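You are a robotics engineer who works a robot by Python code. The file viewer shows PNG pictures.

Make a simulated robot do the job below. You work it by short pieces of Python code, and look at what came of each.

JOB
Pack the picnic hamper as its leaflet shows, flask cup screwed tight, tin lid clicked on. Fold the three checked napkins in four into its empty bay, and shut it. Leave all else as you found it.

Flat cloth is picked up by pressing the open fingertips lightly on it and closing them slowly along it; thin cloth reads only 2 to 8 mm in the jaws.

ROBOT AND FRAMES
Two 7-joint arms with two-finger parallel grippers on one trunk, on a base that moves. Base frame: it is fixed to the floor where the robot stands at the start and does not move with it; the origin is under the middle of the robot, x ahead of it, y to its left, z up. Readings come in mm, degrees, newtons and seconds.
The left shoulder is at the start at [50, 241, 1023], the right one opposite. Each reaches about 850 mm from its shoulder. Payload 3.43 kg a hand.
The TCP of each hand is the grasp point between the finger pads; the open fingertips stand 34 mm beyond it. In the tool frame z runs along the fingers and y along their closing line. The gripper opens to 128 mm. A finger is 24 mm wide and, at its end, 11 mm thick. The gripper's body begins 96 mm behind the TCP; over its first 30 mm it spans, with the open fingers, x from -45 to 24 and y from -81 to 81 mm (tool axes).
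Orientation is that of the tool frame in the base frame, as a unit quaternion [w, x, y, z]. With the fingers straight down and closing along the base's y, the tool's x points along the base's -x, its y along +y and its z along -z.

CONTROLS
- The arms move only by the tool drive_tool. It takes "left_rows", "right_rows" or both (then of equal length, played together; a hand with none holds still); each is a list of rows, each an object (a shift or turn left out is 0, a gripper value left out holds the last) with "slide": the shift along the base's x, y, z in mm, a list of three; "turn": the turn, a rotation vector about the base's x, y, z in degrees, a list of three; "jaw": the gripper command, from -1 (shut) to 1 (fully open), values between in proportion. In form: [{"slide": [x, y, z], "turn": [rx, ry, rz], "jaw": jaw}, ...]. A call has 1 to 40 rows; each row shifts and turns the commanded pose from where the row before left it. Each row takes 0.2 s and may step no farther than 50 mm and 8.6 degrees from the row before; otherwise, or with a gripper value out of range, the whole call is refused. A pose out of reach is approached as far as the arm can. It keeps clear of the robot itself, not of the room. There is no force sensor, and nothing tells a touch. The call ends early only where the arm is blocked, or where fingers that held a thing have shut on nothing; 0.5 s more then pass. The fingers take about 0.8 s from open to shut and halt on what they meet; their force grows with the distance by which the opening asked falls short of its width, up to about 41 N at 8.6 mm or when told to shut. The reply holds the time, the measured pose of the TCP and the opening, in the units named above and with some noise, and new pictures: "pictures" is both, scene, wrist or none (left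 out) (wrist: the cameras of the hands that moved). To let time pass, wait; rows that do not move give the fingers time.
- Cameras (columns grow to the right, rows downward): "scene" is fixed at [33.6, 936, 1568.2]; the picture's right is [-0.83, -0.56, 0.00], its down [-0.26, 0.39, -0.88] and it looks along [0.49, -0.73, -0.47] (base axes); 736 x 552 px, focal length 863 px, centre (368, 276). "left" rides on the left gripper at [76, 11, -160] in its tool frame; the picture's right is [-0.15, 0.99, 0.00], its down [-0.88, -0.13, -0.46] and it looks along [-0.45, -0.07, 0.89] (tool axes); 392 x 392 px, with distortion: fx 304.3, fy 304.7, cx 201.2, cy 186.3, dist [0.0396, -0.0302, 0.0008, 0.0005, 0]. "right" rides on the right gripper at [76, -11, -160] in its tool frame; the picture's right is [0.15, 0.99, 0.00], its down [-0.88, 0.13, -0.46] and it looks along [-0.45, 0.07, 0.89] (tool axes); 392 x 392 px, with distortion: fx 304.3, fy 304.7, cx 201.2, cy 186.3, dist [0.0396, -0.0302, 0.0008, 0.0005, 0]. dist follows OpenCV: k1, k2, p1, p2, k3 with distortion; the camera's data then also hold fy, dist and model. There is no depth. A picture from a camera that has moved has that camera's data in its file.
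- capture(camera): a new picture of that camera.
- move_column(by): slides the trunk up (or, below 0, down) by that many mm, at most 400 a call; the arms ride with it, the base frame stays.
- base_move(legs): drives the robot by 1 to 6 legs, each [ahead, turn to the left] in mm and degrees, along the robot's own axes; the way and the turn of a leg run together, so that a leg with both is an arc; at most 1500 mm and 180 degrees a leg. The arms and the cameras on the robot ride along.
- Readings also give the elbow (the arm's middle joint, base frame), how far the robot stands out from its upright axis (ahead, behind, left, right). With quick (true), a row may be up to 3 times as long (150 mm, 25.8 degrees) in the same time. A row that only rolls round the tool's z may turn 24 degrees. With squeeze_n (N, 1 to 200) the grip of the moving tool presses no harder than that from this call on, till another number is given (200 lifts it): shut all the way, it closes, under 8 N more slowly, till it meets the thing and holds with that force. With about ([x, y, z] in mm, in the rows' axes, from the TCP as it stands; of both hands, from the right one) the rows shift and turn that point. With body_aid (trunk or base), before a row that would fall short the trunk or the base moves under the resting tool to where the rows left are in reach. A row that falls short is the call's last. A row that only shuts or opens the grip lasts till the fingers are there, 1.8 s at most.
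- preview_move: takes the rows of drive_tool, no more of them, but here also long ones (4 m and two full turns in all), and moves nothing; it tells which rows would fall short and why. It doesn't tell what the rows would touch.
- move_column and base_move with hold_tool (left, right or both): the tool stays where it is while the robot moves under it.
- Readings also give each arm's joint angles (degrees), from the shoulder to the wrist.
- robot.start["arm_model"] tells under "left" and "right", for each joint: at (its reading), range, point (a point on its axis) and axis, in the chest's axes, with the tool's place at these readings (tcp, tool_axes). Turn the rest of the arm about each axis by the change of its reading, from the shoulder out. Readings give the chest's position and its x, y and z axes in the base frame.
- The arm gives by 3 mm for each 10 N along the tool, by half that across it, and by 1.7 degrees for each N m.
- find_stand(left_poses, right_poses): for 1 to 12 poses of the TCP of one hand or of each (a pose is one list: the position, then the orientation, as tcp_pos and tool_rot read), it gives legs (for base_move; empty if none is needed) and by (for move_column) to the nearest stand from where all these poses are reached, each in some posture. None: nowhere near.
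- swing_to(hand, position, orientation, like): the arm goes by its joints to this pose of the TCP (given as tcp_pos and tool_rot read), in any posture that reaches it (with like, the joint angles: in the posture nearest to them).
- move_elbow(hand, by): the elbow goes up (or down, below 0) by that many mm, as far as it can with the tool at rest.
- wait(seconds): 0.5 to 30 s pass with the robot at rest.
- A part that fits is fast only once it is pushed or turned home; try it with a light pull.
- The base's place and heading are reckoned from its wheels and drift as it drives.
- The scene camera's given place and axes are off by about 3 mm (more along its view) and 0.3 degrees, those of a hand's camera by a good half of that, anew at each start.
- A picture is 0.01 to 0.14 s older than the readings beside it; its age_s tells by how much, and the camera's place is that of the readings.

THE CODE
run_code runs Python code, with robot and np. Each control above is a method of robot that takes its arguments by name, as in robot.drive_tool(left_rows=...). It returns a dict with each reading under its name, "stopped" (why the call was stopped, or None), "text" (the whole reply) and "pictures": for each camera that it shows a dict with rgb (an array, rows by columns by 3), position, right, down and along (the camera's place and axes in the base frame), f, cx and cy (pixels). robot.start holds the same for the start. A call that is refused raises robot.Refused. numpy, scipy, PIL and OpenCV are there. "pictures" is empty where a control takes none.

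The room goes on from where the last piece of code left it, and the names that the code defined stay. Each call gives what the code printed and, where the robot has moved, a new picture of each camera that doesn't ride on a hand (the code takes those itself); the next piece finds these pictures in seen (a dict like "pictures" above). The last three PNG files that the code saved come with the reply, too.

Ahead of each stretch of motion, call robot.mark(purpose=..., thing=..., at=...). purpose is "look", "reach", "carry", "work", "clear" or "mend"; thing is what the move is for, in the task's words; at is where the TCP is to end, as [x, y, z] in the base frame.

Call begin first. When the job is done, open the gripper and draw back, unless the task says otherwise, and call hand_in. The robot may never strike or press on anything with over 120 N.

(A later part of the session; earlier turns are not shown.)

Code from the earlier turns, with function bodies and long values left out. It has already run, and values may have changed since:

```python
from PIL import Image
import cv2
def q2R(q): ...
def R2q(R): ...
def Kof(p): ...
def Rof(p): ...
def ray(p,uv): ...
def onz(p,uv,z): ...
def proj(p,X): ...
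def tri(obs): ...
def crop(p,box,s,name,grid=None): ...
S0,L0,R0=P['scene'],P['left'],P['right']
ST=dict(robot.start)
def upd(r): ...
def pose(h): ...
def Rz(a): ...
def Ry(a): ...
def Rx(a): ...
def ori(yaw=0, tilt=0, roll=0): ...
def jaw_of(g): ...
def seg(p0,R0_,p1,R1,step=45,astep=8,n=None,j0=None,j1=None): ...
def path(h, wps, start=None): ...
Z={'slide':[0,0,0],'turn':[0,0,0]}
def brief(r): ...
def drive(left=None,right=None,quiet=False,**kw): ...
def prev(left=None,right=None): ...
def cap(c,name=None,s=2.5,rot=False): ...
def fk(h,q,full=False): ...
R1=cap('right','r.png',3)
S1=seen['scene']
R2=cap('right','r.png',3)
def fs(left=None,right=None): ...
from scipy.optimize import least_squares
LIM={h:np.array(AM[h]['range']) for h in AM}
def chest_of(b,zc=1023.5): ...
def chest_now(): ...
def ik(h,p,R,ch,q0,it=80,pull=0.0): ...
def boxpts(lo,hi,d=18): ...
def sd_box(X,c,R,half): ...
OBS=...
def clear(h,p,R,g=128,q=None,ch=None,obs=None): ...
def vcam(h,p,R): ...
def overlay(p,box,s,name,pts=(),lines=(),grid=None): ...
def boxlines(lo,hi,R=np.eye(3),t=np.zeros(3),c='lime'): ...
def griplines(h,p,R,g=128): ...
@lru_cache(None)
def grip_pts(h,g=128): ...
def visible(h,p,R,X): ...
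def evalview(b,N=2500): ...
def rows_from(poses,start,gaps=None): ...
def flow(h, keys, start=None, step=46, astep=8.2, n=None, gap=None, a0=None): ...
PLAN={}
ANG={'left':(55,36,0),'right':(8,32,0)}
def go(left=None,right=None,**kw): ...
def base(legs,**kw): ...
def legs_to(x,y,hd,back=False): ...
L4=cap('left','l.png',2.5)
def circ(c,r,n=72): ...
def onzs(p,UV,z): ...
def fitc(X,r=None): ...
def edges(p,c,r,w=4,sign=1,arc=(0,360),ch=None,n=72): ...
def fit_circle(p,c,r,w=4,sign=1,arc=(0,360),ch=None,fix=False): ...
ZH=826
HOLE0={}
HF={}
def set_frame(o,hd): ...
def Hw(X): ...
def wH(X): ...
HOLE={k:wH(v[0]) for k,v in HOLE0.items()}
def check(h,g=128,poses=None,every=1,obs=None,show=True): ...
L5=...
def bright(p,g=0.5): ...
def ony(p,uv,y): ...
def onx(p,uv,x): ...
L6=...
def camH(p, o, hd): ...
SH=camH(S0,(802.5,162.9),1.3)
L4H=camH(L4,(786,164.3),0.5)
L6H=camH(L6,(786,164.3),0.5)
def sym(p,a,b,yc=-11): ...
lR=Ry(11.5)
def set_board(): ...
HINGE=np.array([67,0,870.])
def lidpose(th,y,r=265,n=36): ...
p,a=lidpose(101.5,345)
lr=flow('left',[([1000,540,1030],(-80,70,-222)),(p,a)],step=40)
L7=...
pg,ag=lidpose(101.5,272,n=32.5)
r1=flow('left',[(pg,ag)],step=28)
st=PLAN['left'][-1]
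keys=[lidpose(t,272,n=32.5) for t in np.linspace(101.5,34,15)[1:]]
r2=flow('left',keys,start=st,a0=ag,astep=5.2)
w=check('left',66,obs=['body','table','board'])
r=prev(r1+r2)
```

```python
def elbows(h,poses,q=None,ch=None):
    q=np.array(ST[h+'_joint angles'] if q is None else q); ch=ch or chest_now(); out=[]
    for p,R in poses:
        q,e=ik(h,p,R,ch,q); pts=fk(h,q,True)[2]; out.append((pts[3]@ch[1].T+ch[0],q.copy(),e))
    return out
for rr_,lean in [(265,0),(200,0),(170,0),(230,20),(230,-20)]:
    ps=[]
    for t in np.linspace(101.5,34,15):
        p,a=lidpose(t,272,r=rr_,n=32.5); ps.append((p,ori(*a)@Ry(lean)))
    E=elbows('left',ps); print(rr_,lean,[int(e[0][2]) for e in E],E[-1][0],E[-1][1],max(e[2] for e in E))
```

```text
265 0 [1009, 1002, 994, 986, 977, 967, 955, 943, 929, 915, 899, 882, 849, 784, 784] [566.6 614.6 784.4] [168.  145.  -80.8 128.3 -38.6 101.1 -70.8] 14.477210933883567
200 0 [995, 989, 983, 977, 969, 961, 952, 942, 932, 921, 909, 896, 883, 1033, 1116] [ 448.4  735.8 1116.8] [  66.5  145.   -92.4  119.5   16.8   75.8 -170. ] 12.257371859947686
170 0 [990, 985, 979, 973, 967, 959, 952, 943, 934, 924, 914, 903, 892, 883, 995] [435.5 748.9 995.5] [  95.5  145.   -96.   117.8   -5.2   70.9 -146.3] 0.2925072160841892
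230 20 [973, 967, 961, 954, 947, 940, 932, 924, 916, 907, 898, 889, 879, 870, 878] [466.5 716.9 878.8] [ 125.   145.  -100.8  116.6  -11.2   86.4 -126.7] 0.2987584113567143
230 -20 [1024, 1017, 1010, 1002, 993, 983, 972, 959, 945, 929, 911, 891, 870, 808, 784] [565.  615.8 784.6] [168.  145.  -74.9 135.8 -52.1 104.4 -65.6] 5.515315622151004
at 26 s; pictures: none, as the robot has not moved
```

```python
def elbow_to(h,q,ch,dz):
    q=np.array(q,float); p,R,pts,ax=fk(h,q,True); z1=pts[3][2]+dz; pw=ch[1]@p+ch[0]; Rw=ch[1]@R
    for i in range(400):
        pf,Rf,pts,ax=fk(h,q,True)
        if (z1-pts[3][2])*np.sign(dz)<1: break
        J=np.vstack([np.cross(ax,pf-pts).T,200*ax.T]); n=np.linalg.svd(J)[2][-1]
        g=np.r_[np.cross(ax[:3],pts[3]-pts[:3])[:,2],0,0,0,0]@n
        q2,e=ik(h,pw,Rw,ch,np.clip(q+np.sign(g*dz)*n*2,LIM[h][:,0]+2,LIM[h][:,1]-2))
        if np.abs(q2-q).max()<.05:break
        q=q2
    return q
for dz,dc in [(50,0),(100,0),(140,0),(0,100),(0,150),(60,100)]:
  for rr_ in (265,220):
    ch=chest_now(); ch=(ch[0]+[0,0,dc],ch[1])
    q,_=ik('left',*pose('left'),ch,ST['left_joint angles'])
    if dz: q=elbow_to('left',q,ch,dz)
    ps=[]
    for t in np.linspace(101.5,36,15):
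        p,a=lidpose(t,272,r=rr_,n=32.5); ps.append((p,ori(*a)))
    E=elbows('left',ps,q,ch); print(dz,dc,rr_,[int(e[0][2]) for e in E][::2],E[-1][0],E[-1][1],round(max(e[2] for e in E),1))
```

```text
50 0 265 [1065, 1074, 1073, 1063, 1045, 1021, 884, 784] [566.8 614.4 784.3] [168.  145.  -81.5 127.9 -39.2  99.9 -69.5] 9.0
50 0 220 [1063, 1069, 1069, 1062, 1049, 1031, 954, 783] [568.6 612.8 784. ] [168.  145.  -88.6 121.8 -44.3 102.  -78. ] 15.9
100 0 265 [1126, 1142, 1147, 1143, 1131, 1056, 884, 784] [566.8 614.4 784.3] [168.  145.  -81.5 127.9 -39.2  99.9 -69.5] 9.0
100 0 220 [1118, 1132, 1138, 1138, 1131, 1118, 955, 783] [568.6 612.8 784. ] [168.  145.  -88.6 121.8 -44.3 102.  -78. ] 15.9
140 0 265 [1183, 1206, 1219, 1223, 1167, 1056, 884, 784] [566.8 614.4 784.3] [168.  145.  -81.5 127.9 -39.2  99.9 -69.5] 9.0
140 0 220 [1173, 1193, 1206, 1213, 1213, 1162, 955, 783] [568.6 612.8 784. ] [168.  145.  -88.6 121.8 -44.3 102.  -78. ] 15.9
0 100 265 [1096, 1082, 1066, 1047, 1025, 1162, 1241, 1178] [ 438.8  744.8 1178.9] [  75.   145.  -105.2  122.1    6.2   76.3 -170. ] 28.9
0 100 220 [1089, 1077, 1064, 1049, 1031, 1011, 1114, 1153] [ 435.   748.2 1153.1] [  80.9  145.  -109.2  120.1    3.    71.6 -170. ] 4.2
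0 150 265 [1141, 1127, 1113, 1096, 1077, 1148, 1242, 1190] [ 433.3  749.1 1190.6] [  83.4  145.  -114.6  120.3   -1.9   74.  -170. ] 23.2
0 150 220 [1135, 1123, 1112, 1099, 1084, 1067, 1125, 1155] [ 432.3  749.3 1155.7] [  91.3  145.  -119.2  116.7   -5.7   71.  -170. ] 1.7
60 100 265 [1163, 1178, 1183, 1181, 1172, 1163, 1241, 1178] [ 438.8  744.8 1178.9] [  75.   145.  -105.2  122.1    6.2   76.3 -170. ] 28.9
60 100 220 [1159, 1172, 1178, 1179, 1175, 1165, 1152, 1153] [ 435.   748.2 1153.1] [  80.9  145.  -109.2  120.1    3.    71.6 -170. ] 4.2
at 26 s; pictures: none, as the robot has not moved
```

```python
p0,R0_=pose('left')
for dh,lean,rr_,dz in [(0,35,265,0),(0,35,265,70),(0,45,275,0),(20,0,265,0),(25,0,265,0),(25,0,265,60),(20,15,265,0)]:
    q=np.array(ST['left_joint angles']); 
    for f in np.linspace(0,1,8):
        ch=chest_of((258,308,-45.7+dh*f),1021); q,_=ik('left',p0,R0_,ch,q)
    if dz: q=elbow_to('left',q,ch,dz)
    ps=[]
    for f in np.linspace(0,1,6):
        p,a=lidpose(101.5,345-73*f,r=rr_,n=32.5); ps.append((p,ori(*a)@Ry(lean*f)))
    for t in np.linspace(101.5,35,15):
        p,a=lidpose(t,272,r=rr_,n=32.5); ps.append((p,ori(*a)@Ry(lean)))
    E=elbows('left',ps,q,ch); print(dh,lean,rr_,dz,[int(e[0][2]) for e in E][::2],E[-1][0],E[-1][1],round(max(e[2] for e in E),1))
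```

```text
0 35 265 0 [1012, 990, 967, 955, 943, 930, 916, 902, 887, 871, 856] [493.3 702.3 856. ] [ 133.1  142.8 -106.7  116.6   -4.5   91.2 -124. ] 0.1
0 35 265 70 [1084, 1071, 1056, 1047, 1050, 1051, 1050, 1047, 1043, 1037, 1029] [ 492.2  750.  1029.5] [  86.7  134.4  -98.9  116.6   15.7   94.8 -160.2] 0.1
0 45 275 0 [1016, 988, 958, 941, 930, 919, 908, 896, 883, 871, 858] [513.2 700.7 858. ] [ 134.8  139.4 -113.   115.6    1.    94.2 -128.1] 0.3
20 0 265 0 [1051, 1049, 1047, 1047, 1040, 1032, 1024, 1015, 1003, 989, 971] [394.8 809.9 971.4] [ 108.4  123.1  -94.3  129.6  -10.1   58.3 -127.3] 0.3
25 0 265 0 [1059, 1055, 1054, 1053, 1047, 1040, 1032, 1025, 1018, 1010, 1001] [ 396.7  825.8 1001. ] [ 100.6  113.5  -91.6  127.8   -4.8   54.7 -133.9] 0.3
25 0 265 60 [1106, 1115, 1122, 1124, 1127, 1107, 1067, 1009, 950, 902, 859] [441.5 775.9 859.1] [ 160.6  125.5 -128.8  127.8  -36.5   66.1 -100.2] 0.1
20 15 265 0 [1051, 1037, 1028, 1024, 1024, 1024, 1024, 1025, 1024, 1023, 1021] [ 439.2  812.6 1021.1] [  89.7  113.5  -91.3  121.4    9.    68.8 -150.8] 0.0
at 26 s; pictures: none, as the robot has not moved
```

```python
r=base([[0,22]],hold_tool='left')
L7b=cap('left')
overlay(L7b,(0,0,392,392),2.5,'l.png',lines=boxlines(-OBS['lid'][2],OBS['lid'][2],OBS['lid'][1],OBS['lid'][0]),grid=20)
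for k,uv in {'green':(319,241),'yellow':(305,217),'black':(296,200)}.items():
    for P_ in (L7,L7b):
        c,r_,e,UV=fit_circle(P_,onz(P_,uv,ZH),HOLE0[k][1],6); print(k,c,round(r_,1),round(e,2),Hw(HOLE[k]))
```

```text
t 30.1 stopped: None
  left [ 936.   519.4 1122.2] z [0.03, -1.0, 0.0] y [-0.98, -0.03, 0.2] gap 128.0 q [103.0, 63.9, -87.1, 34.9, -7.6, 95.3, -65.5] elb [641.0, 700.0, 1057.0]
  right [ 521.2  -96.3 1080.1] z [0.24, -0.11, -0.97] y [-0.23, -0.97, 0.05] gap 128.0 q [-14.3, 132.9, 48.7, 104.0, -52.5, 90.6, 32.0] elb [188.0, -160.0, 1234.0]
  base [257.6, 307.5, -23.4] chest [258.0, 308.0, 1021.7]
green [683.8 156.4 826. ] 27.2 0.24 [684.7 163.9 826. ]
green [686.8 161.  826. ] 27.2 0.24 [684.7 163.9 826. ]
yellow [684.6  64.7 826. ] 22.7 0.27 [685.5  73.4 826. ]
yellow [688.3  69.7 826. ] 22.7 0.26 [685.5  73.4 826. ]
black [685.4 -17.3 826. ] 18.0 0.4 [686.3  -7.2 826. ]
black [689.6 -12.4 826. ] 17.9 0.48 [686.3  -7.2 826. ]
at 30 s; pictures: scene, l.png
```

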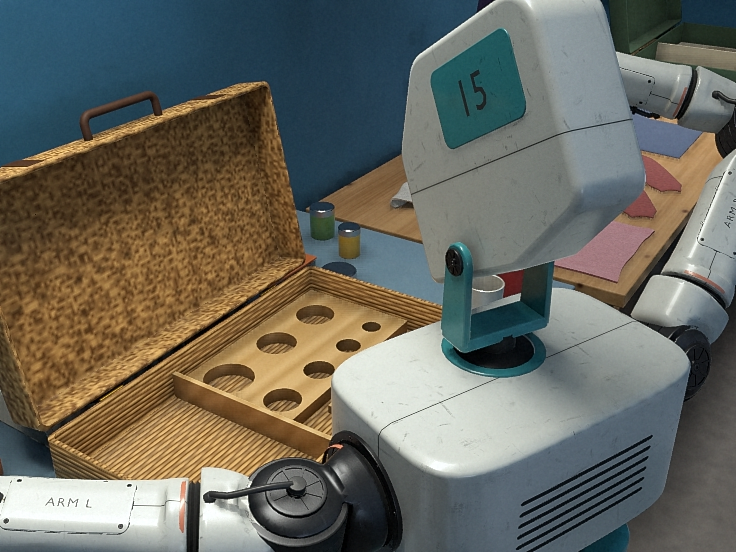

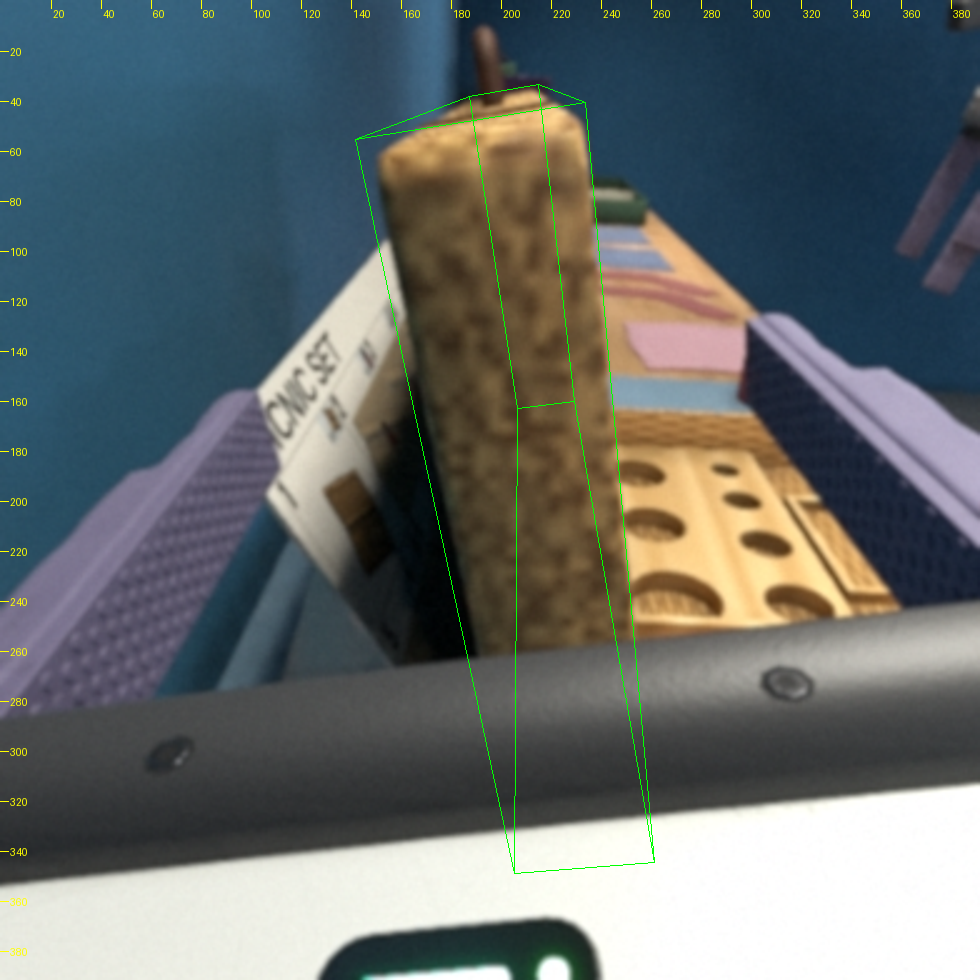

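```python
set_frame((789.2,169),0.8); set_board()
def set_lid(th):
    lR=HF['R']@Ry(th-90); lc=Hw(HINGE+[0,-11,0])+lR@np.array([35,0,166])
    OBS['lid']=(lc,lR,np.array([32,286,160.])); OBS['handle']=(lc+lR@[0,0,178],lR,np.array([8,68,22.]))
for th in(50,38): set_lid(th); print(th,clear('right',*pose('right'),128,ST['right_joint angles'],chest_now()))
set_lid(101.5)
pg,ag=lidpose(101.5,272,n=32.5)
r1=flow('left',[(pg,ag)],step=28); r1[0]['jaw']=jaw_of(100)
st=PLAN['left'][-1]
keys=[lidpose(t,272,n=32.5) for t in np.linspace(101.5,38,15)[1:]]
r2=flow('left',keys,start=st,a0=ag,astep=5.0)
w=check('left',66,obs=['body','table','board']); r=prev(r1+r2)
if 'every' in r['text'] and w['table'][0]>40:
    drive(r1+[dict(Z,jaw=jaw_of(66))],squeeze_n=15); ANG['left']=ag
    L8=cap('left','l.png',2)
```

```text
50 {'lid': 106, 'body': 171, 'table': 248, 'wall': 563, 'handle': 144, 'board': 424}
38 {'lid': 51, 'body': 171, 'table': 248, 'wall': 563, 'handle': 112, 'board': 424}
left n 13 {'body': (142, 12), 'table': (152, 12), 'board': (108, 0)} q [ 105.8  116.   -92.7  126.2   -7.7   56.8 -125.9]
every row is in reach
t 34.6 stopped: None
  left [ 937.2  443.  1123. ] z [0.01, -1.0, -0.0] y [-0.98, -0.01, 0.2] gap 68.0 q [101.0, 63.9, -85.5, 49.4, -8.0, 81.6, -64.3] elb [643.0, 700.0, 1053.0]
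  right [ 521.4  -96.2 1080.1] z [0.24, -0.11, -0.97] y [-0.23, -0.97, 0.05] gap 128.0 q [-14.4, 133.0, 48.7, 103.9, -52.5, 90.6, 32.0] elb [188.0, -160.0, 1234.0]
  base [257.6, 307.5, -23.4] chest [258.0, 308.0, 1021.7]
at 35 s; pictures: scene, l.png
```

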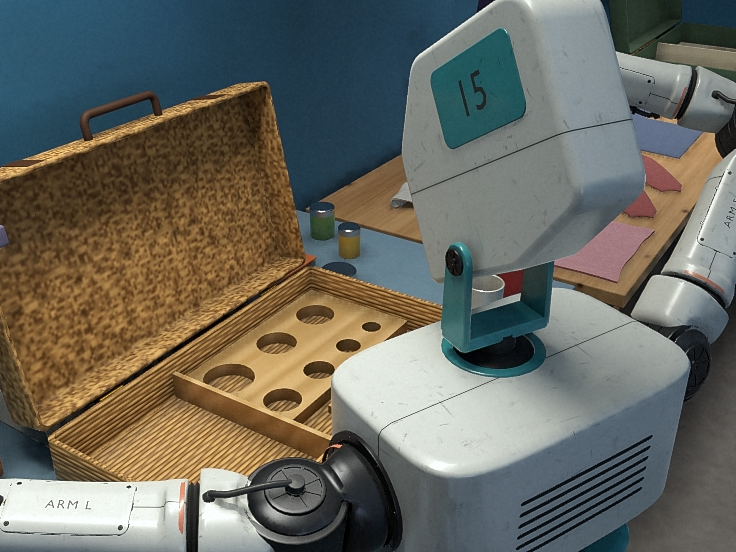

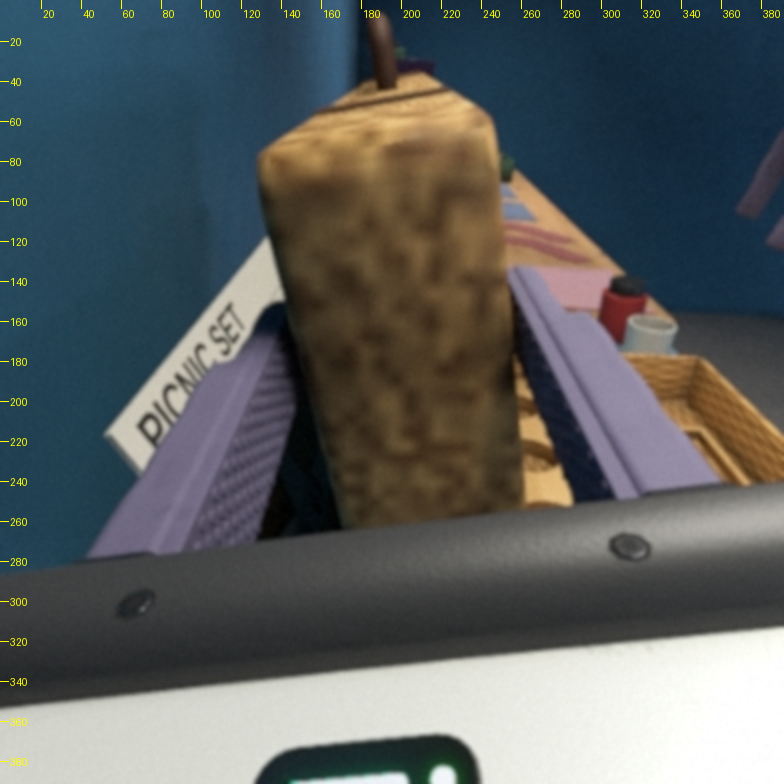

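```python
robot.mark(purpose='work',thing='hamper lid, to read the leaflet',at=keys[-1][0].tolist())
r2=flow('left',keys,astep=5.0)
go(r2)
SS=[cap('scene') for i in range(4)]; S9=dict(SS[0]); S9['rgb']=np.mean([s['rgb'] for s in SS],0).astype(np.uint8)
crop(S9,(0,80,330,400),4,'a.png')
L9=cap('left','l.png',2.5)
```

```text
t 37.7 stopped: None
  left [ 663.3  439.  1058.9] z [0.01, -1.0, 0.01] y [-0.61, -0.01, -0.79] gap 65.2 q [105.7, 115.9, -92.8, 126.1, -7.3, 56.9, -126.5] elb [406.0, 819.0, 989.0]
  right [ 521.4  -96.2 1080.1] z [0.24, -0.11, -0.97] y [-0.23, -0.97, 0.05] gap 128.0 q [-14.4, 132.9, 48.7, 103.9, -52.5, 90.7, 32.0] elb [188.0, -160.0, 1234.0]
  base [257.6, 307.5, -23.4] chest [258.0, 308.0, 1021.7]
at 38 s; pictures: scene, a.png, l.png
```

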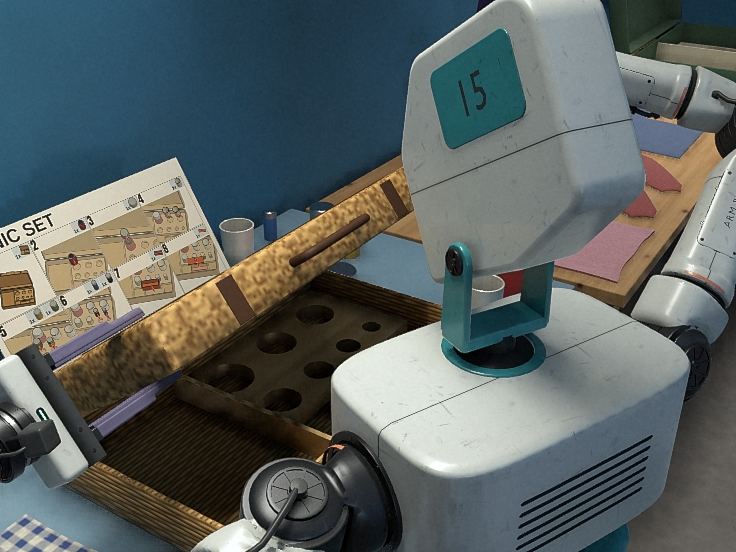

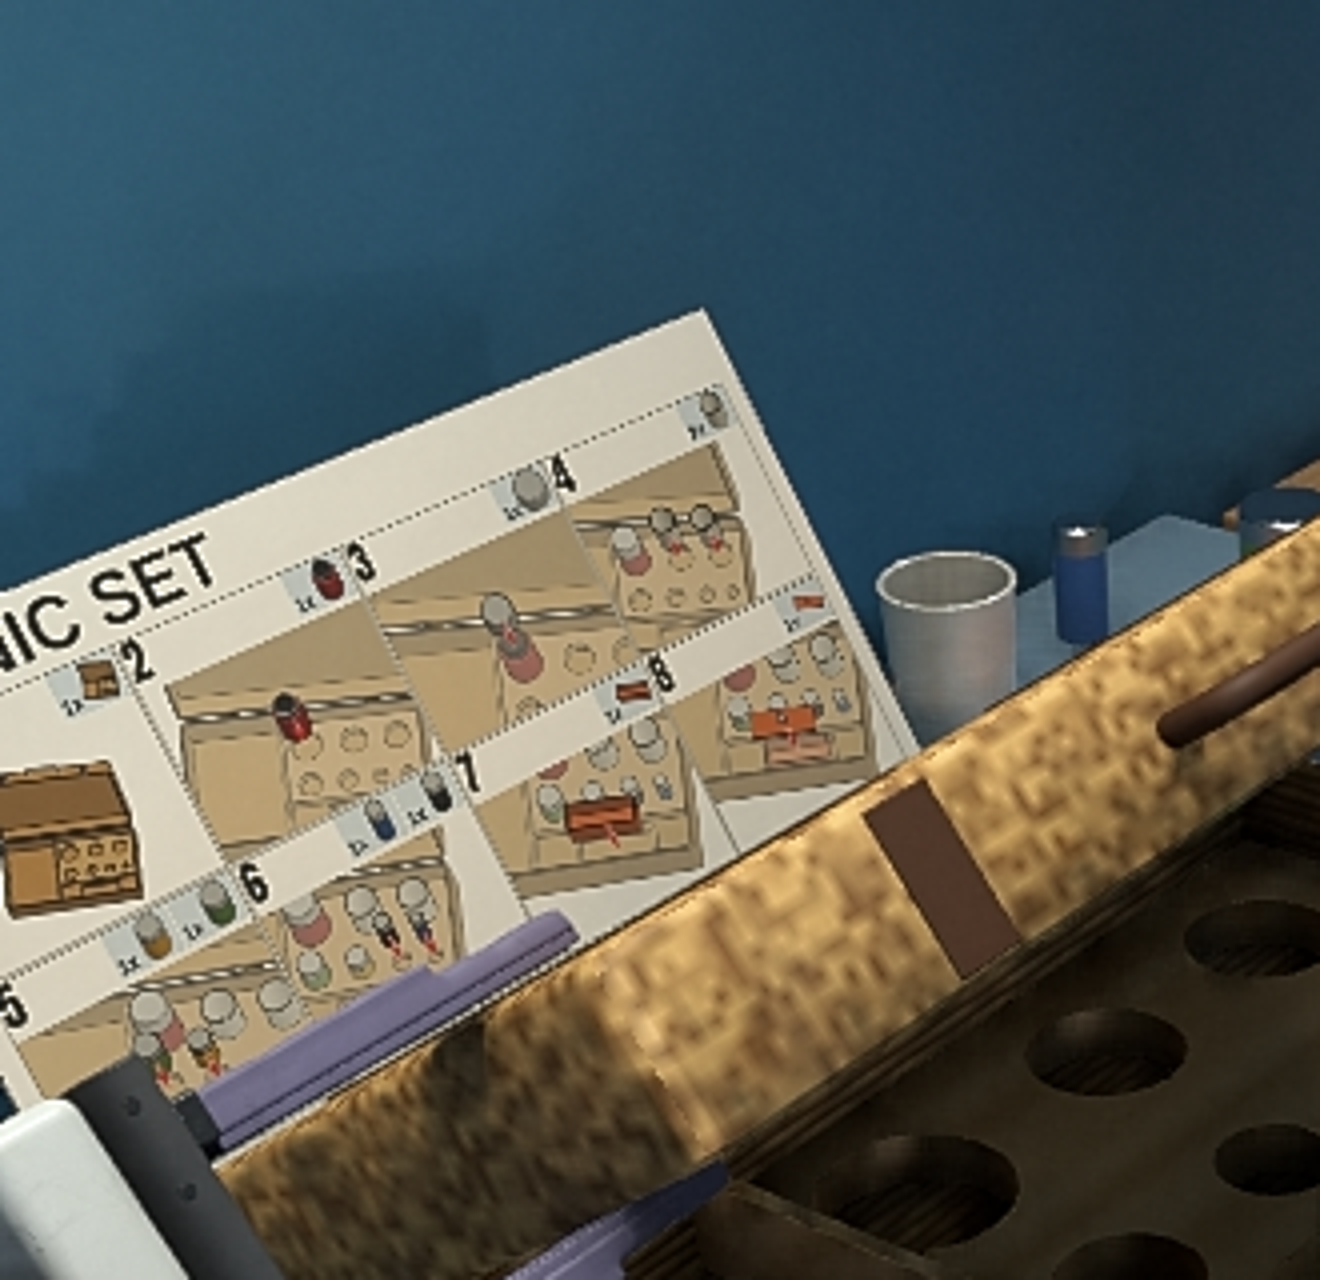

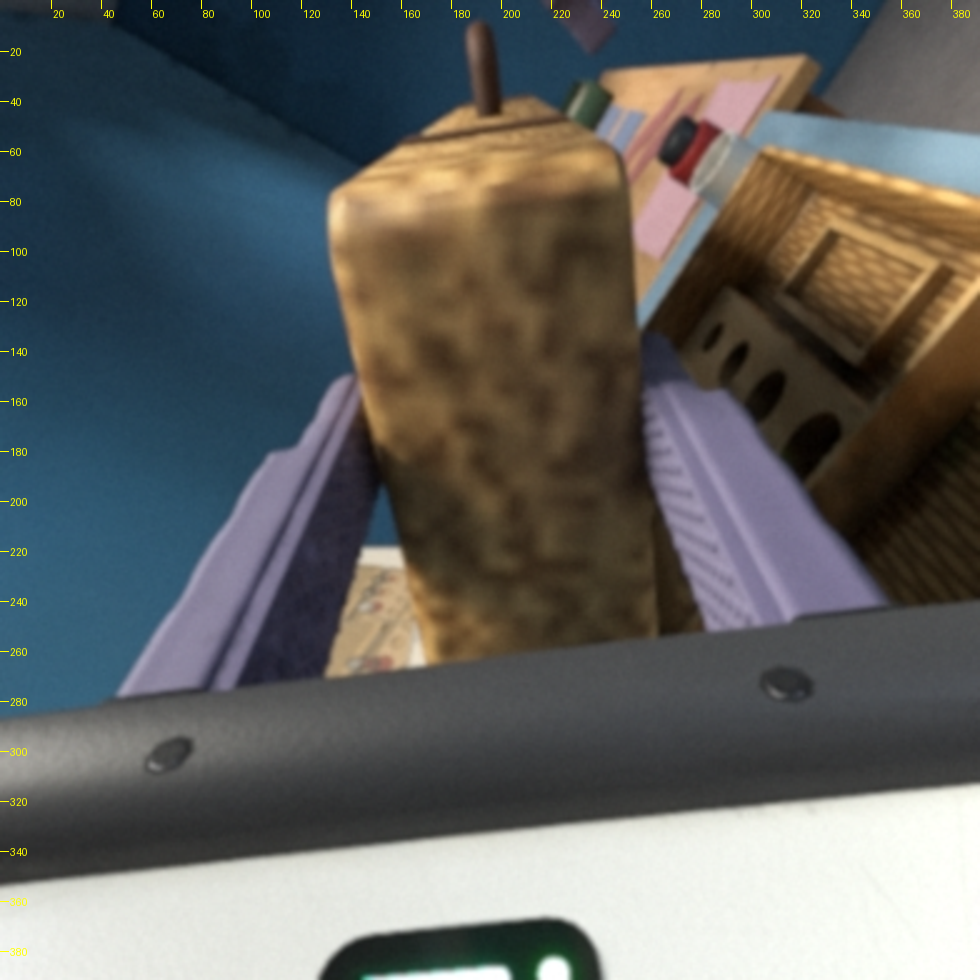

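```python
SS=[cap('scene') for i in range(16)]; S9=dict(SS[0]); S9['rgb']=np.mean([s['rgb'] for s in SS],0).astype(np.uint8)
S9H=camH(S9,(802.5,162.9),1.3)
ys=np.arange(235,-215,-0.28); ls=np.arange(345,-10,-0.28)
Y,Ls=np.meshgrid(ys,ls); X=np.stack([112+Ls*np.sin(np.radians(30.5)),Y,795+Ls*np.cos(np.radians(30.5))],-1).reshape(-1,3)
C=(X-S9H['position'])@Rof(S9H).T; uv=(C[:,:2]/C[:,2:]*S9['f']+[368,276]).reshape(*Y.shape,2).astype(np.float32)
W=cv2.remap(S9['rgb'],uv[...,0],uv[...,1],cv2.INTER_LANCZOS4); Image.fromarray(W).save('a.png')
crop(S9,(90,170,230,300),9,'b.png'); crop(S9,(0,210,140,360),9,'c.png')
```

```text
at 38 s; pictures: a.png, b.png, c.png
```

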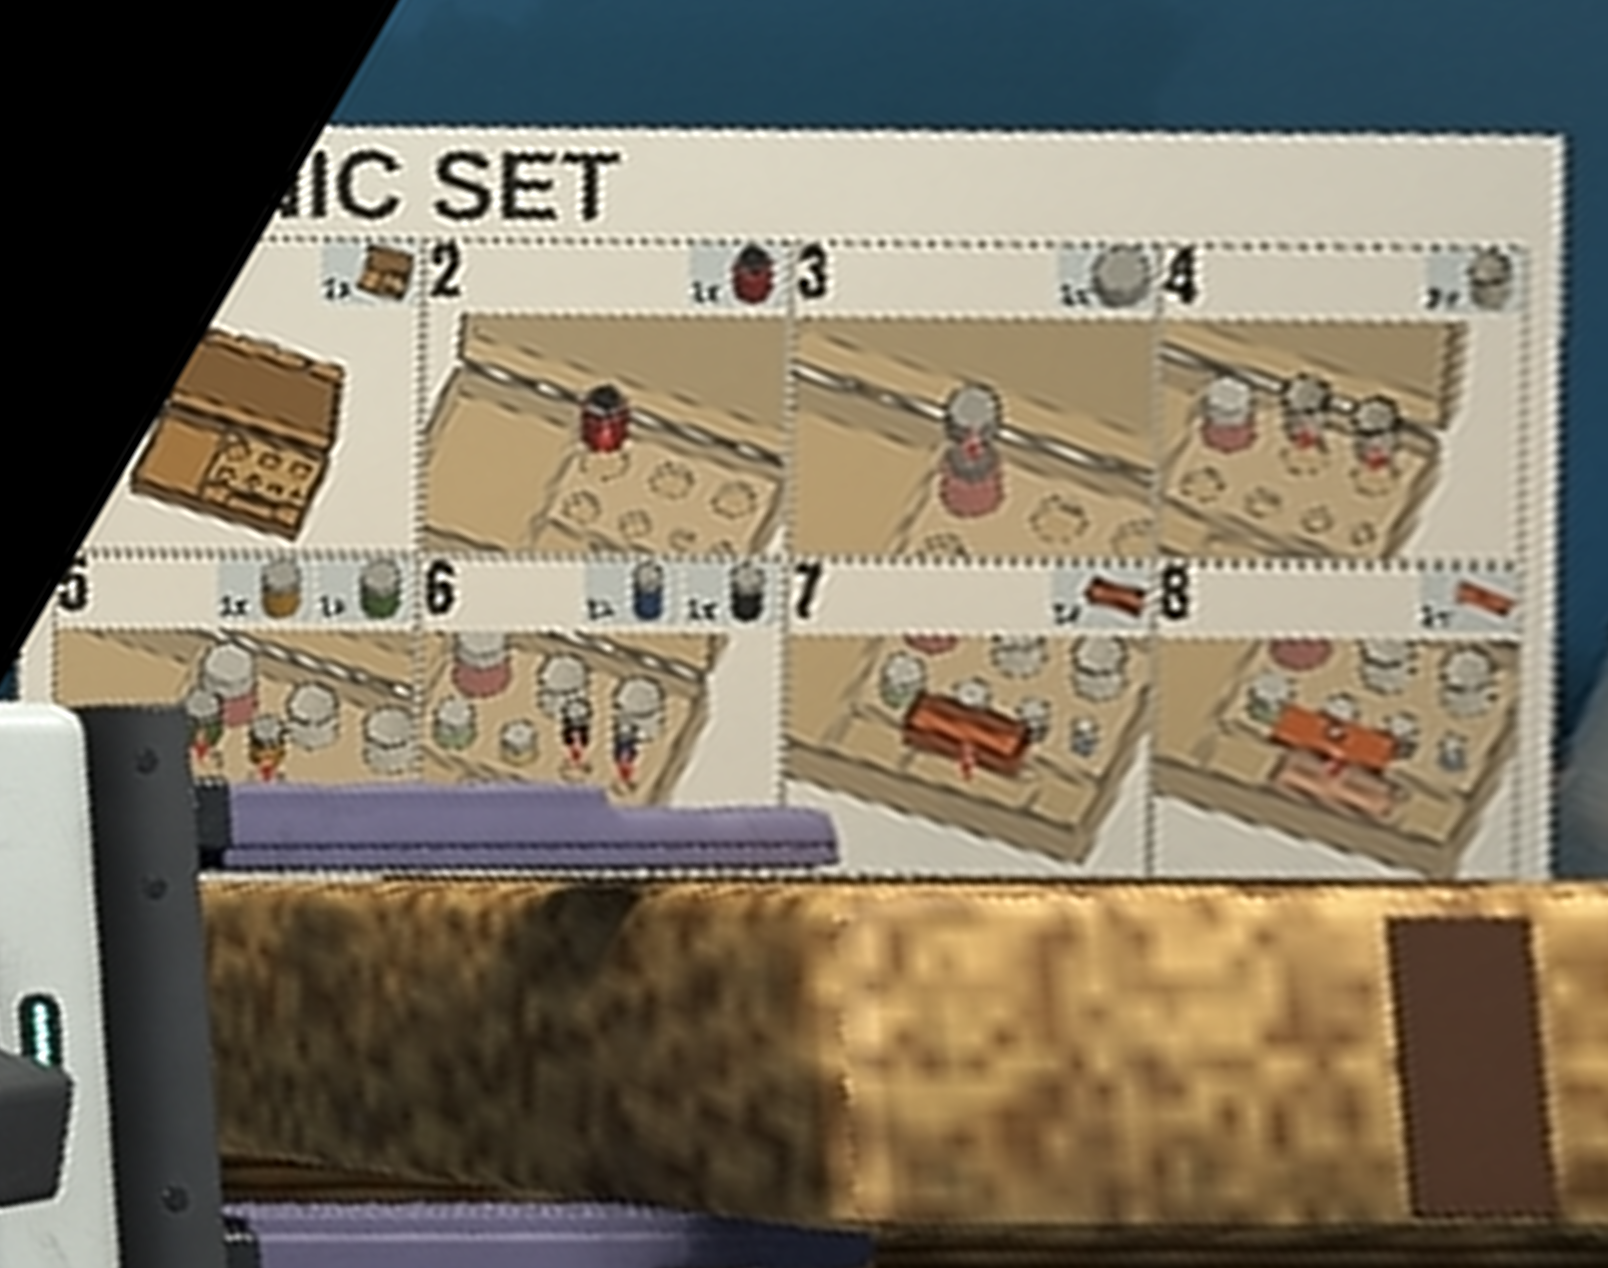

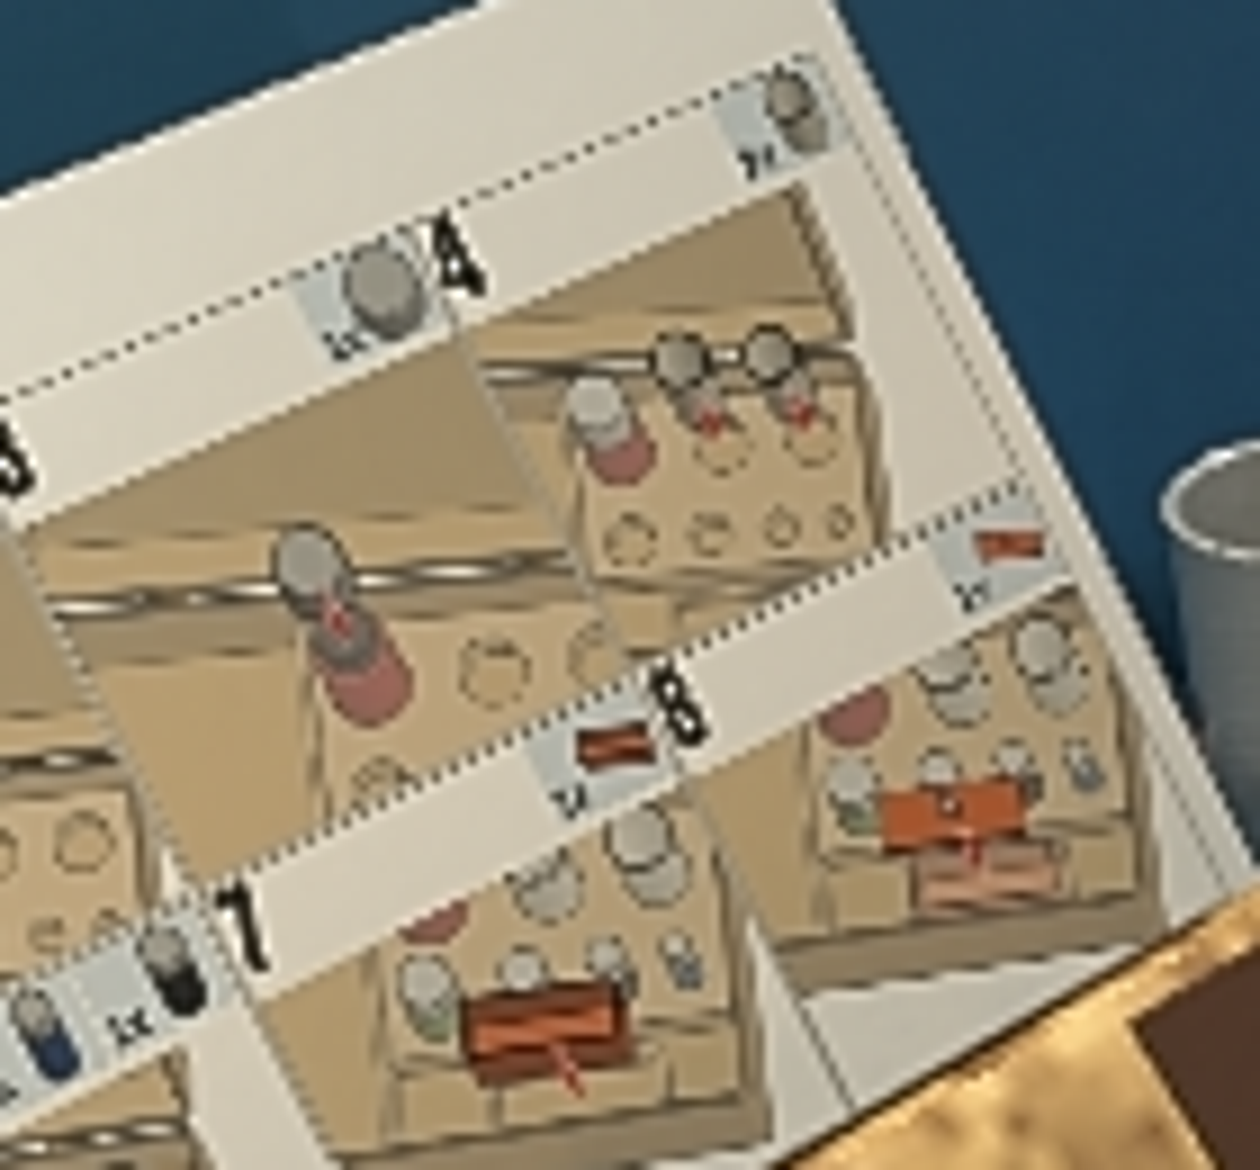

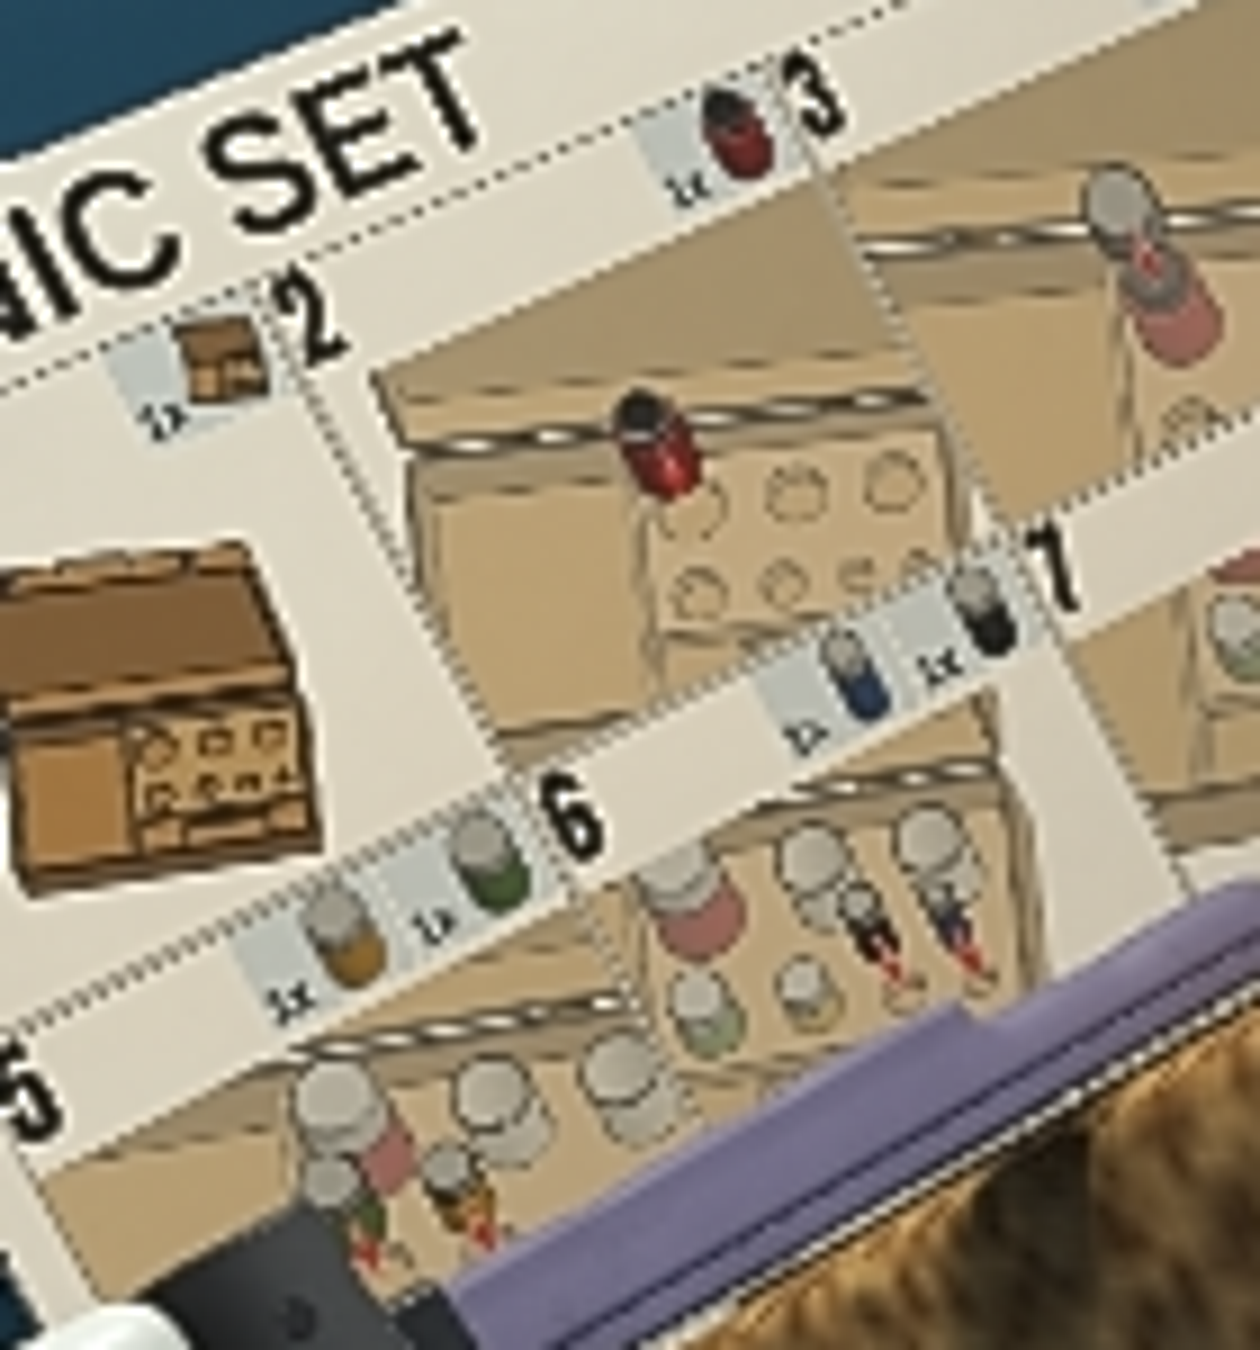

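```python
robot.mark(purpose='work',thing='hamper lid, back to open',at=lidpose(101,272,n=32.5)[0].tolist())
keys=[lidpose(t,272,n=32.5) for t in np.linspace(38,101.2,15)[1:]]
r2=flow('left',keys,astep=5.5)
w=check('left',66,obs=['body','table','board']); r=prev(r2)
if 'every' in r['text']:
    go(r2+[dict(Z,jaw=jaw_of(100))],squeeze_n=200)
    S10=cap('scene'); d=np.abs(S10['rgb'].astype(int)-S0['rgb']).sum(2); Image.fromarray(np.clip(d*2,0,255).astype(np.uint8)).save('a.png')
```

```text
left n 12 {'body': (152, 11), 'table': (156, 0), 'board': (87, 11)} q [100.6  64.3 -84.7  50.2  -8.4  81.1 -64.3]
every row is in reach
t 41.2 stopped: None
  left [ 935.4  443.4 1123.5] z [0.01, -1.0, -0.0] y [-0.98, -0.01, 0.2] gap 100.0 q [100.5, 64.1, -84.6, 49.7, -8.3, 81.7, -64.2] elb [642.0, 700.0, 1052.0]
  right [ 521.3  -96.3 1080.1] z [0.24, -0.11, -0.97] y [-0.23, -0.97, 0.05] gap 128.0 q [-14.4, 132.9, 48.7, 104.0, -52.6, 90.6, 32.1] elb [188.0, -160.0, 1234.0]
  base [257.6, 307.5, -23.4] chest [257.9, 308.0, 1022.2]
at 41 s; pictures: scene, a.png
```

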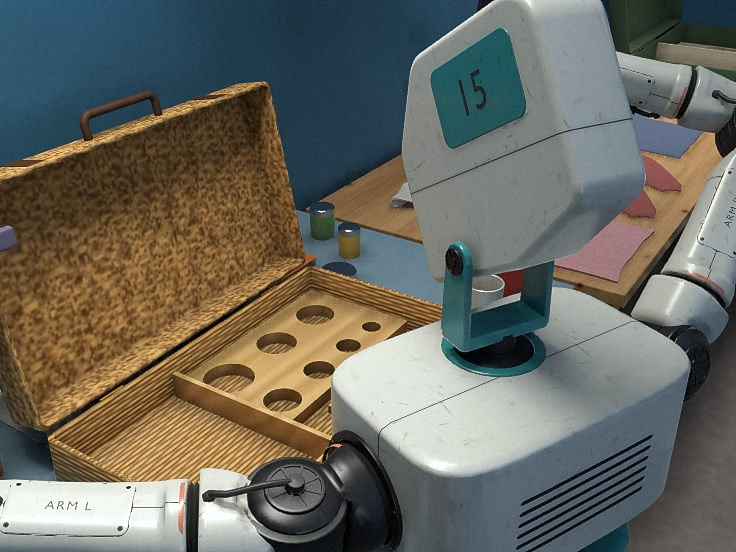

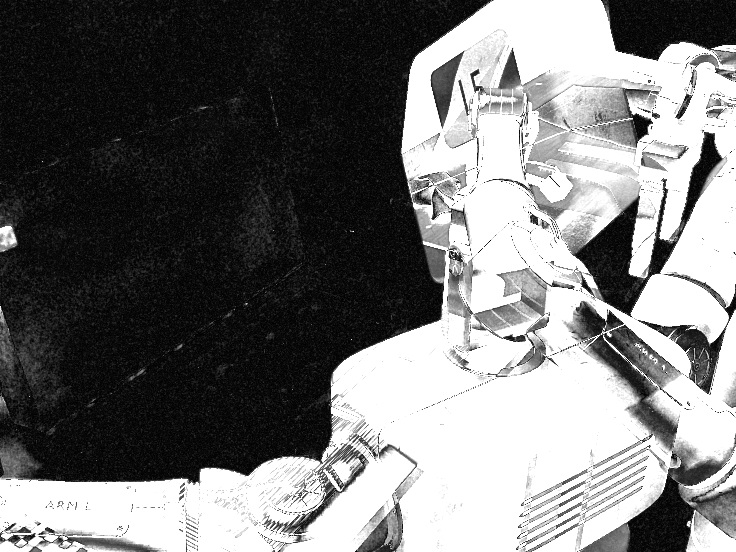

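```python
R2H=camH(R2,(796.6,166),1.1); R1H=camH(R1,(795.3,163.8),1.1); S1H=camH(S1,(802.5,162.9),1.3)
for nm,obs in dict(flask=[(S1H,(518.5,243)),(R1H,(176,71))],t1=[(S1H,(484.5,282)),(R1H,(273.5,79))],yellow=[(SH,(348.5,226.5)),(R1H,(185,218)),(R2H,(154.5,131))],green=[(SH,(321.5,206)),(R1H,(163,244)),(R2H,(127,158))],cup=[(SH,(338.5,269)),(R1H,(241,199)),(R2H,(225.5,111))],t2=[(S9H,(236.3,225)),(R2H,(208,196.5))],blue=[(S9H,(270,213)),(R2H,(158.3,182))],lidc=[(SH,(316,257)),(R1H,(211,215)),(R2H,(187,129))]).items():
    print(nm,tri(obs))
print('black base front',onz(R2H,(247.5,167),792),'left side',onz(R2H,(240.5,170),792), 'top',[onz(R2H,(246,192),z) for z in(840,845,850,855)])
print('blue base front',onz(R2H,(162,159),792),'t2',onz(R2H,(210,162),792),'yellow',onz(R2H,(158,97),792),'green',onz(R2H,(132,126),792),'cup',onz(R2H,(226,84),792))
print('lid',[onz(R2H,uv,803) for uv in [(187,128.5),(257.5,144.5),(248,160),(182,146.5)]],'knob',onz(R2H,(219,152),825))
print('flask base',onz(R1H,(180,18),792),onz(S1H,(516,300),792),'t1 base',onz(R1H,(268,37),792))
```

```text
flask (array([-231.1, -526.4,  894.9]), [0.3, 0.3])
t1 (array([-228.1, -397.7,  873.2]), [0.2, 0.2])
yellow (array([ 109.8, -489.2,  857.8]), [0.8, 2.7, 3.4])
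green (array([ 204.7, -532.4,  863.7]), [0.7, 0.9, 1.6])
cup (array([  57.6, -376.9,  827.7]), [0.6, 0.4, 0.2])
t2 (array([ 273. , -346.4,  876.4]), [0.9, 0.9])
blue (array([ 283.2, -461.2,  857.1]), [1.8, 1.8])
lidc (array([ 146.6, -428.5,  806.9]), [1.1, 0.2, 1.0])
black base front [ 247.9 -262.   792. ] left side [ 265.4 -273.1  792. ] top [array([ 282.1, -252.3,  840. ]), array([ 274.2, -255.4,  845. ]), array([ 266.3, -258.4,  850. ]), array([ 258.4, -261.4,  855. ])]
blue base front [ 287.7 -462.2  792. ] t2 [ 259.5 -351.4  792. ] yellow [  98.1 -495.1  792. ] green [ 194.  -537.7  792. ] cup [  32.1 -385.9  792. ]
lid [array([ 151.2, -428.4,  803. ]), array([ 150.7, -278.1,  803. ]), array([ 207.7, -276.6,  803. ]), array([ 210.9, -427.1,  803. ])] knob [ 174.6 -353.3  825. ]
flask base [-260.1 -533.4  792. ] [-245.  -505.1  792. ] t1 base [-252.5 -403.5  792. ]
at 41 s; pictures: none, as the robot has not moved
```

```python
ITEM={'flask':([-231,-526],33,898),'t1':([-228,-398],30,877),'cup':([58,-377],33,830),'yellow':([110,-489],20,861),'green':([205,-532],24,867),'t2':([273,-346],30,879),'blue':([285,-461],12,858),'black':([260,-256],16,858),'knob':([175,-353],8,828)}
def item_clear(h,p,R,g,names,ITEM_=None):
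    X=wH(grip_pts(h,g)@R.T+p); m=999
    for k in names:
        c,r,top=(ITEM_ or ITEM)[k]; dr=np.linalg.norm(X[:,:2]-c,axis=1)-r; dz=X[:,2]-top
        m=min(m,(np.hypot(np.maximum(dr,0),np.maximum(dz,0))+np.minimum(np.maximum(dr,dz),0)).min())
    return round(float(m))
def tcp_for(c,zc,a,s=12):
    R=ori(*a); return Hw([c[0],c[1],zc])-R[:,2]*(34-s),R
set_lid(101.5); set_board()
seq=['t2','yellow','green','blue','black']
GR={}
for i,k in enumerate(seq):
    c,r,top=ITEM[k]; GR[k]=[]
    for hd in range(-30,100,5):
        for t in range(0,70,5):
            p,R=tcp_for(c,top-16,(hd,t,180)); g=2*r+24
            cl=clear('right',p,R,g,obs=['lid','body','wall','board']); ic=item_clear('right',p,R,g,seq[i+1:]+['knob'])
            if min(cl.values())>=18 and ic>=10: GR[k].append((hd,t,p-236*R[:,2]))
for by in(-330,-280,-230,-180,-130):
    for bh in(10,20,30,40,50):
        b=Hw([-522,by,0]); ch=chest_of((b[0],b[1],bh)); sh=ch[0]+ch[1]@[50,-241,0]; sl=ch[0]+ch[1]@[50,241,0]
        o=[]
        for k in seq:
            ok=[(t,hd) for hd,t,W in GR[k] if np.linalg.norm(W-sh)<580]; o.append(min(ok) if ok else None)
        print(by,bh,o,'screw',int(np.linalg.norm(Hw([0,0,1160])-sh)),'flask',int(np.linalg.norm(Hw([-231,-526,1130])-sh)),'t1',int(np.linalg.norm(Hw([-228,-398,1120])-sh)),'left',int(np.linalg.norm(Hw([-244,0,941])-sl)))
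```

```text
-330 10 [(45, 30), (0, -30), (15, -5), (35, 5), None] screw 721 flask 231 t1 279 left 291
-330 20 [(30, 35), (0, -30), (10, -30), (25, 0), None] screw 684 flask 196 t1 240 left 332
-330 30 [(20, 5), (0, -30), (0, -30), (20, -25), (55, 75)] screw 644 flask 168 t1 202 left 373
-330 40 [(15, 5), (0, -30), (0, -30), (15, 0), (40, 85)] screw 602 flask 151 t1 165 left 415
-330 50 [(5, 45), (0, -30), (0, -30), (15, 0), (30, 90)] screw 561 flask 151 t1 134 left 455
-280 10 [(40, 35), (0, -30), (15, -15), (35, -10), None] screw 683 flask 229 t1 253 left 281
-280 20 [(30, 35), (0, -30), (10, -30), (25, -10), (65, 70)] screw 645 flask 199 t1 214 left 322
-280 30 [(20, 5), (0, -30), (0, -30), (20, -30), (55, 75)] screw 604 flask 178 t1 177 left 364
-280 40 [(10, 25), (0, -30), (0, -30), (15, 0), (35, 85)] screw 563 flask 171 t1 145 left 404
-280 50 [(5, 45), (0, -30), (0, -30), (15, 0), (30, 90)] screw 522 flask 181 t1 124 left 443
-230 10 [(40, 35), (0, -30), (20, -30), (35, -15), None] screw 646 flask 238 t1 235 left 280
-230 20 [(30, 35), (0, -30), (10, -30), (25, -15), (65, 70)] screw 608 flask 213 t1 198 left 321
-230 30 [(15, 5), (0, -30), (5, -30), (20, -30), (55, 75)] screw 567 flask 200 t1 165 left 361
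-230 40 [(10, 25), (0, -30), (0, -30), (15, 0), (35, 85)] screw 525 flask 202 t1 141 left 400
-230 50 [(5, 45), (0, -30), (0, -30), (15, 0), (30, 90)] screw 484 flask 219 t1 133 left 437
-180 10 [(40, 35), (0, -30), (20, -30), (35, -15), None] screw 612 flask 257 t1 227 left 287
-180 20 [(30, 35), (0, -30), (10, -25), (25, -15), None] screw 572 flask 237 t1 193 left 327
-180 30 [(15, 5), (0, -30), (5, -30), (20, -30), (55, 75)] screw 531 flask 231 t1 167 left 365
-180 40 [(10, 25), (0, -30), (0, -30), (15, 0), (45, 80)] screw 490 flask 240 t1 154 left 402
-180 50 [(5, 45), (0, -30), (0, -30), (15, 0), (30, 90)] screw 450 flask 261 t1 158 left 435
-130 10 [(40, 35), (0, -30), (20, -25), (35, -10), None] screw 580 flask 283 t1 230 left 302
-130 20 [(30, 35), (0, -30), (15, -30), (30, -30), None] screw 539 flask 269 t1 201 left 340
-130 30 [(15, 5), (0, -30), (10, -30), (20, -25), (65, 70)] screw 498 flask 268 t1 183 left 376
-130 40 [(10, 25), (0, -30), (5, -30), (20, -30), (45, 80)] screw 457 flask 281 t1 180 left 409
-130 50 [(10, 25), (0, -30), (5, -30), (15, 0), (35, 85)] screw 418 flask 305 t1 193 left 440
at 41 s; pictures: none, as the robot has not moved
```

```python
lr=flow('left',[([930,515,1115],(-84,84,-190)),([830,520,1085],(-55,62,-184)),([745,375,1060],(-33,45,-180))],step=45,gap=100)
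w=check('left',100); r=prev(lr)
tg=Hw([-522,-55,0]); print(tg)
ch=chest_of((tg[0],tg[1],6))
for nm,p,a in [('flask',Hw([-231,-526,890]),(0,0,180)),('t1',Hw([-228,-398,880]),(0,0,180)),('hole',Hw([0,0,930]),(0,0,180)),('cup',Hw([58,-377,840]),(0,0,180))]:
    q,e=ik('right',p,ori(*a),ch,ST['right_joint angles']); print(nm,q,round(e,1),fk('right',q,True)[2][3]@ch[1].T+ch[0])
```

```text
left n 11 {'lid': (16, 0), 'body': (154, 0), 'table': (169, 6), 'wall': (127, 0), 'handle': (231, 0), 'board': (89, 0)} q [121.   70.4 -75.  129.9 -88.4  88.5  51.9]
every row is in reach
[268.  106.7   0. ]
flask [-64.   70.4  90.4 121.6 -84.  113.   19.3] 12.7 [ 297.9 -433.   986.2]
t1 [-17.3  82.6  43.6 136.4 -75.4 113.   51.6] 0.1 [ 381.2 -434.8  994.2]
hole [-64.  145.   78.7 100.9 -70.1  66.2  70.1] 113.3 [ 598.6 -263.7 1136.2]
cup [-56.4 139.6  38.8  71.6 -56.3  74.4  20.9] 0.0 [ 573.7 -296.  1145.8]
at 41 s; pictures: scene
```

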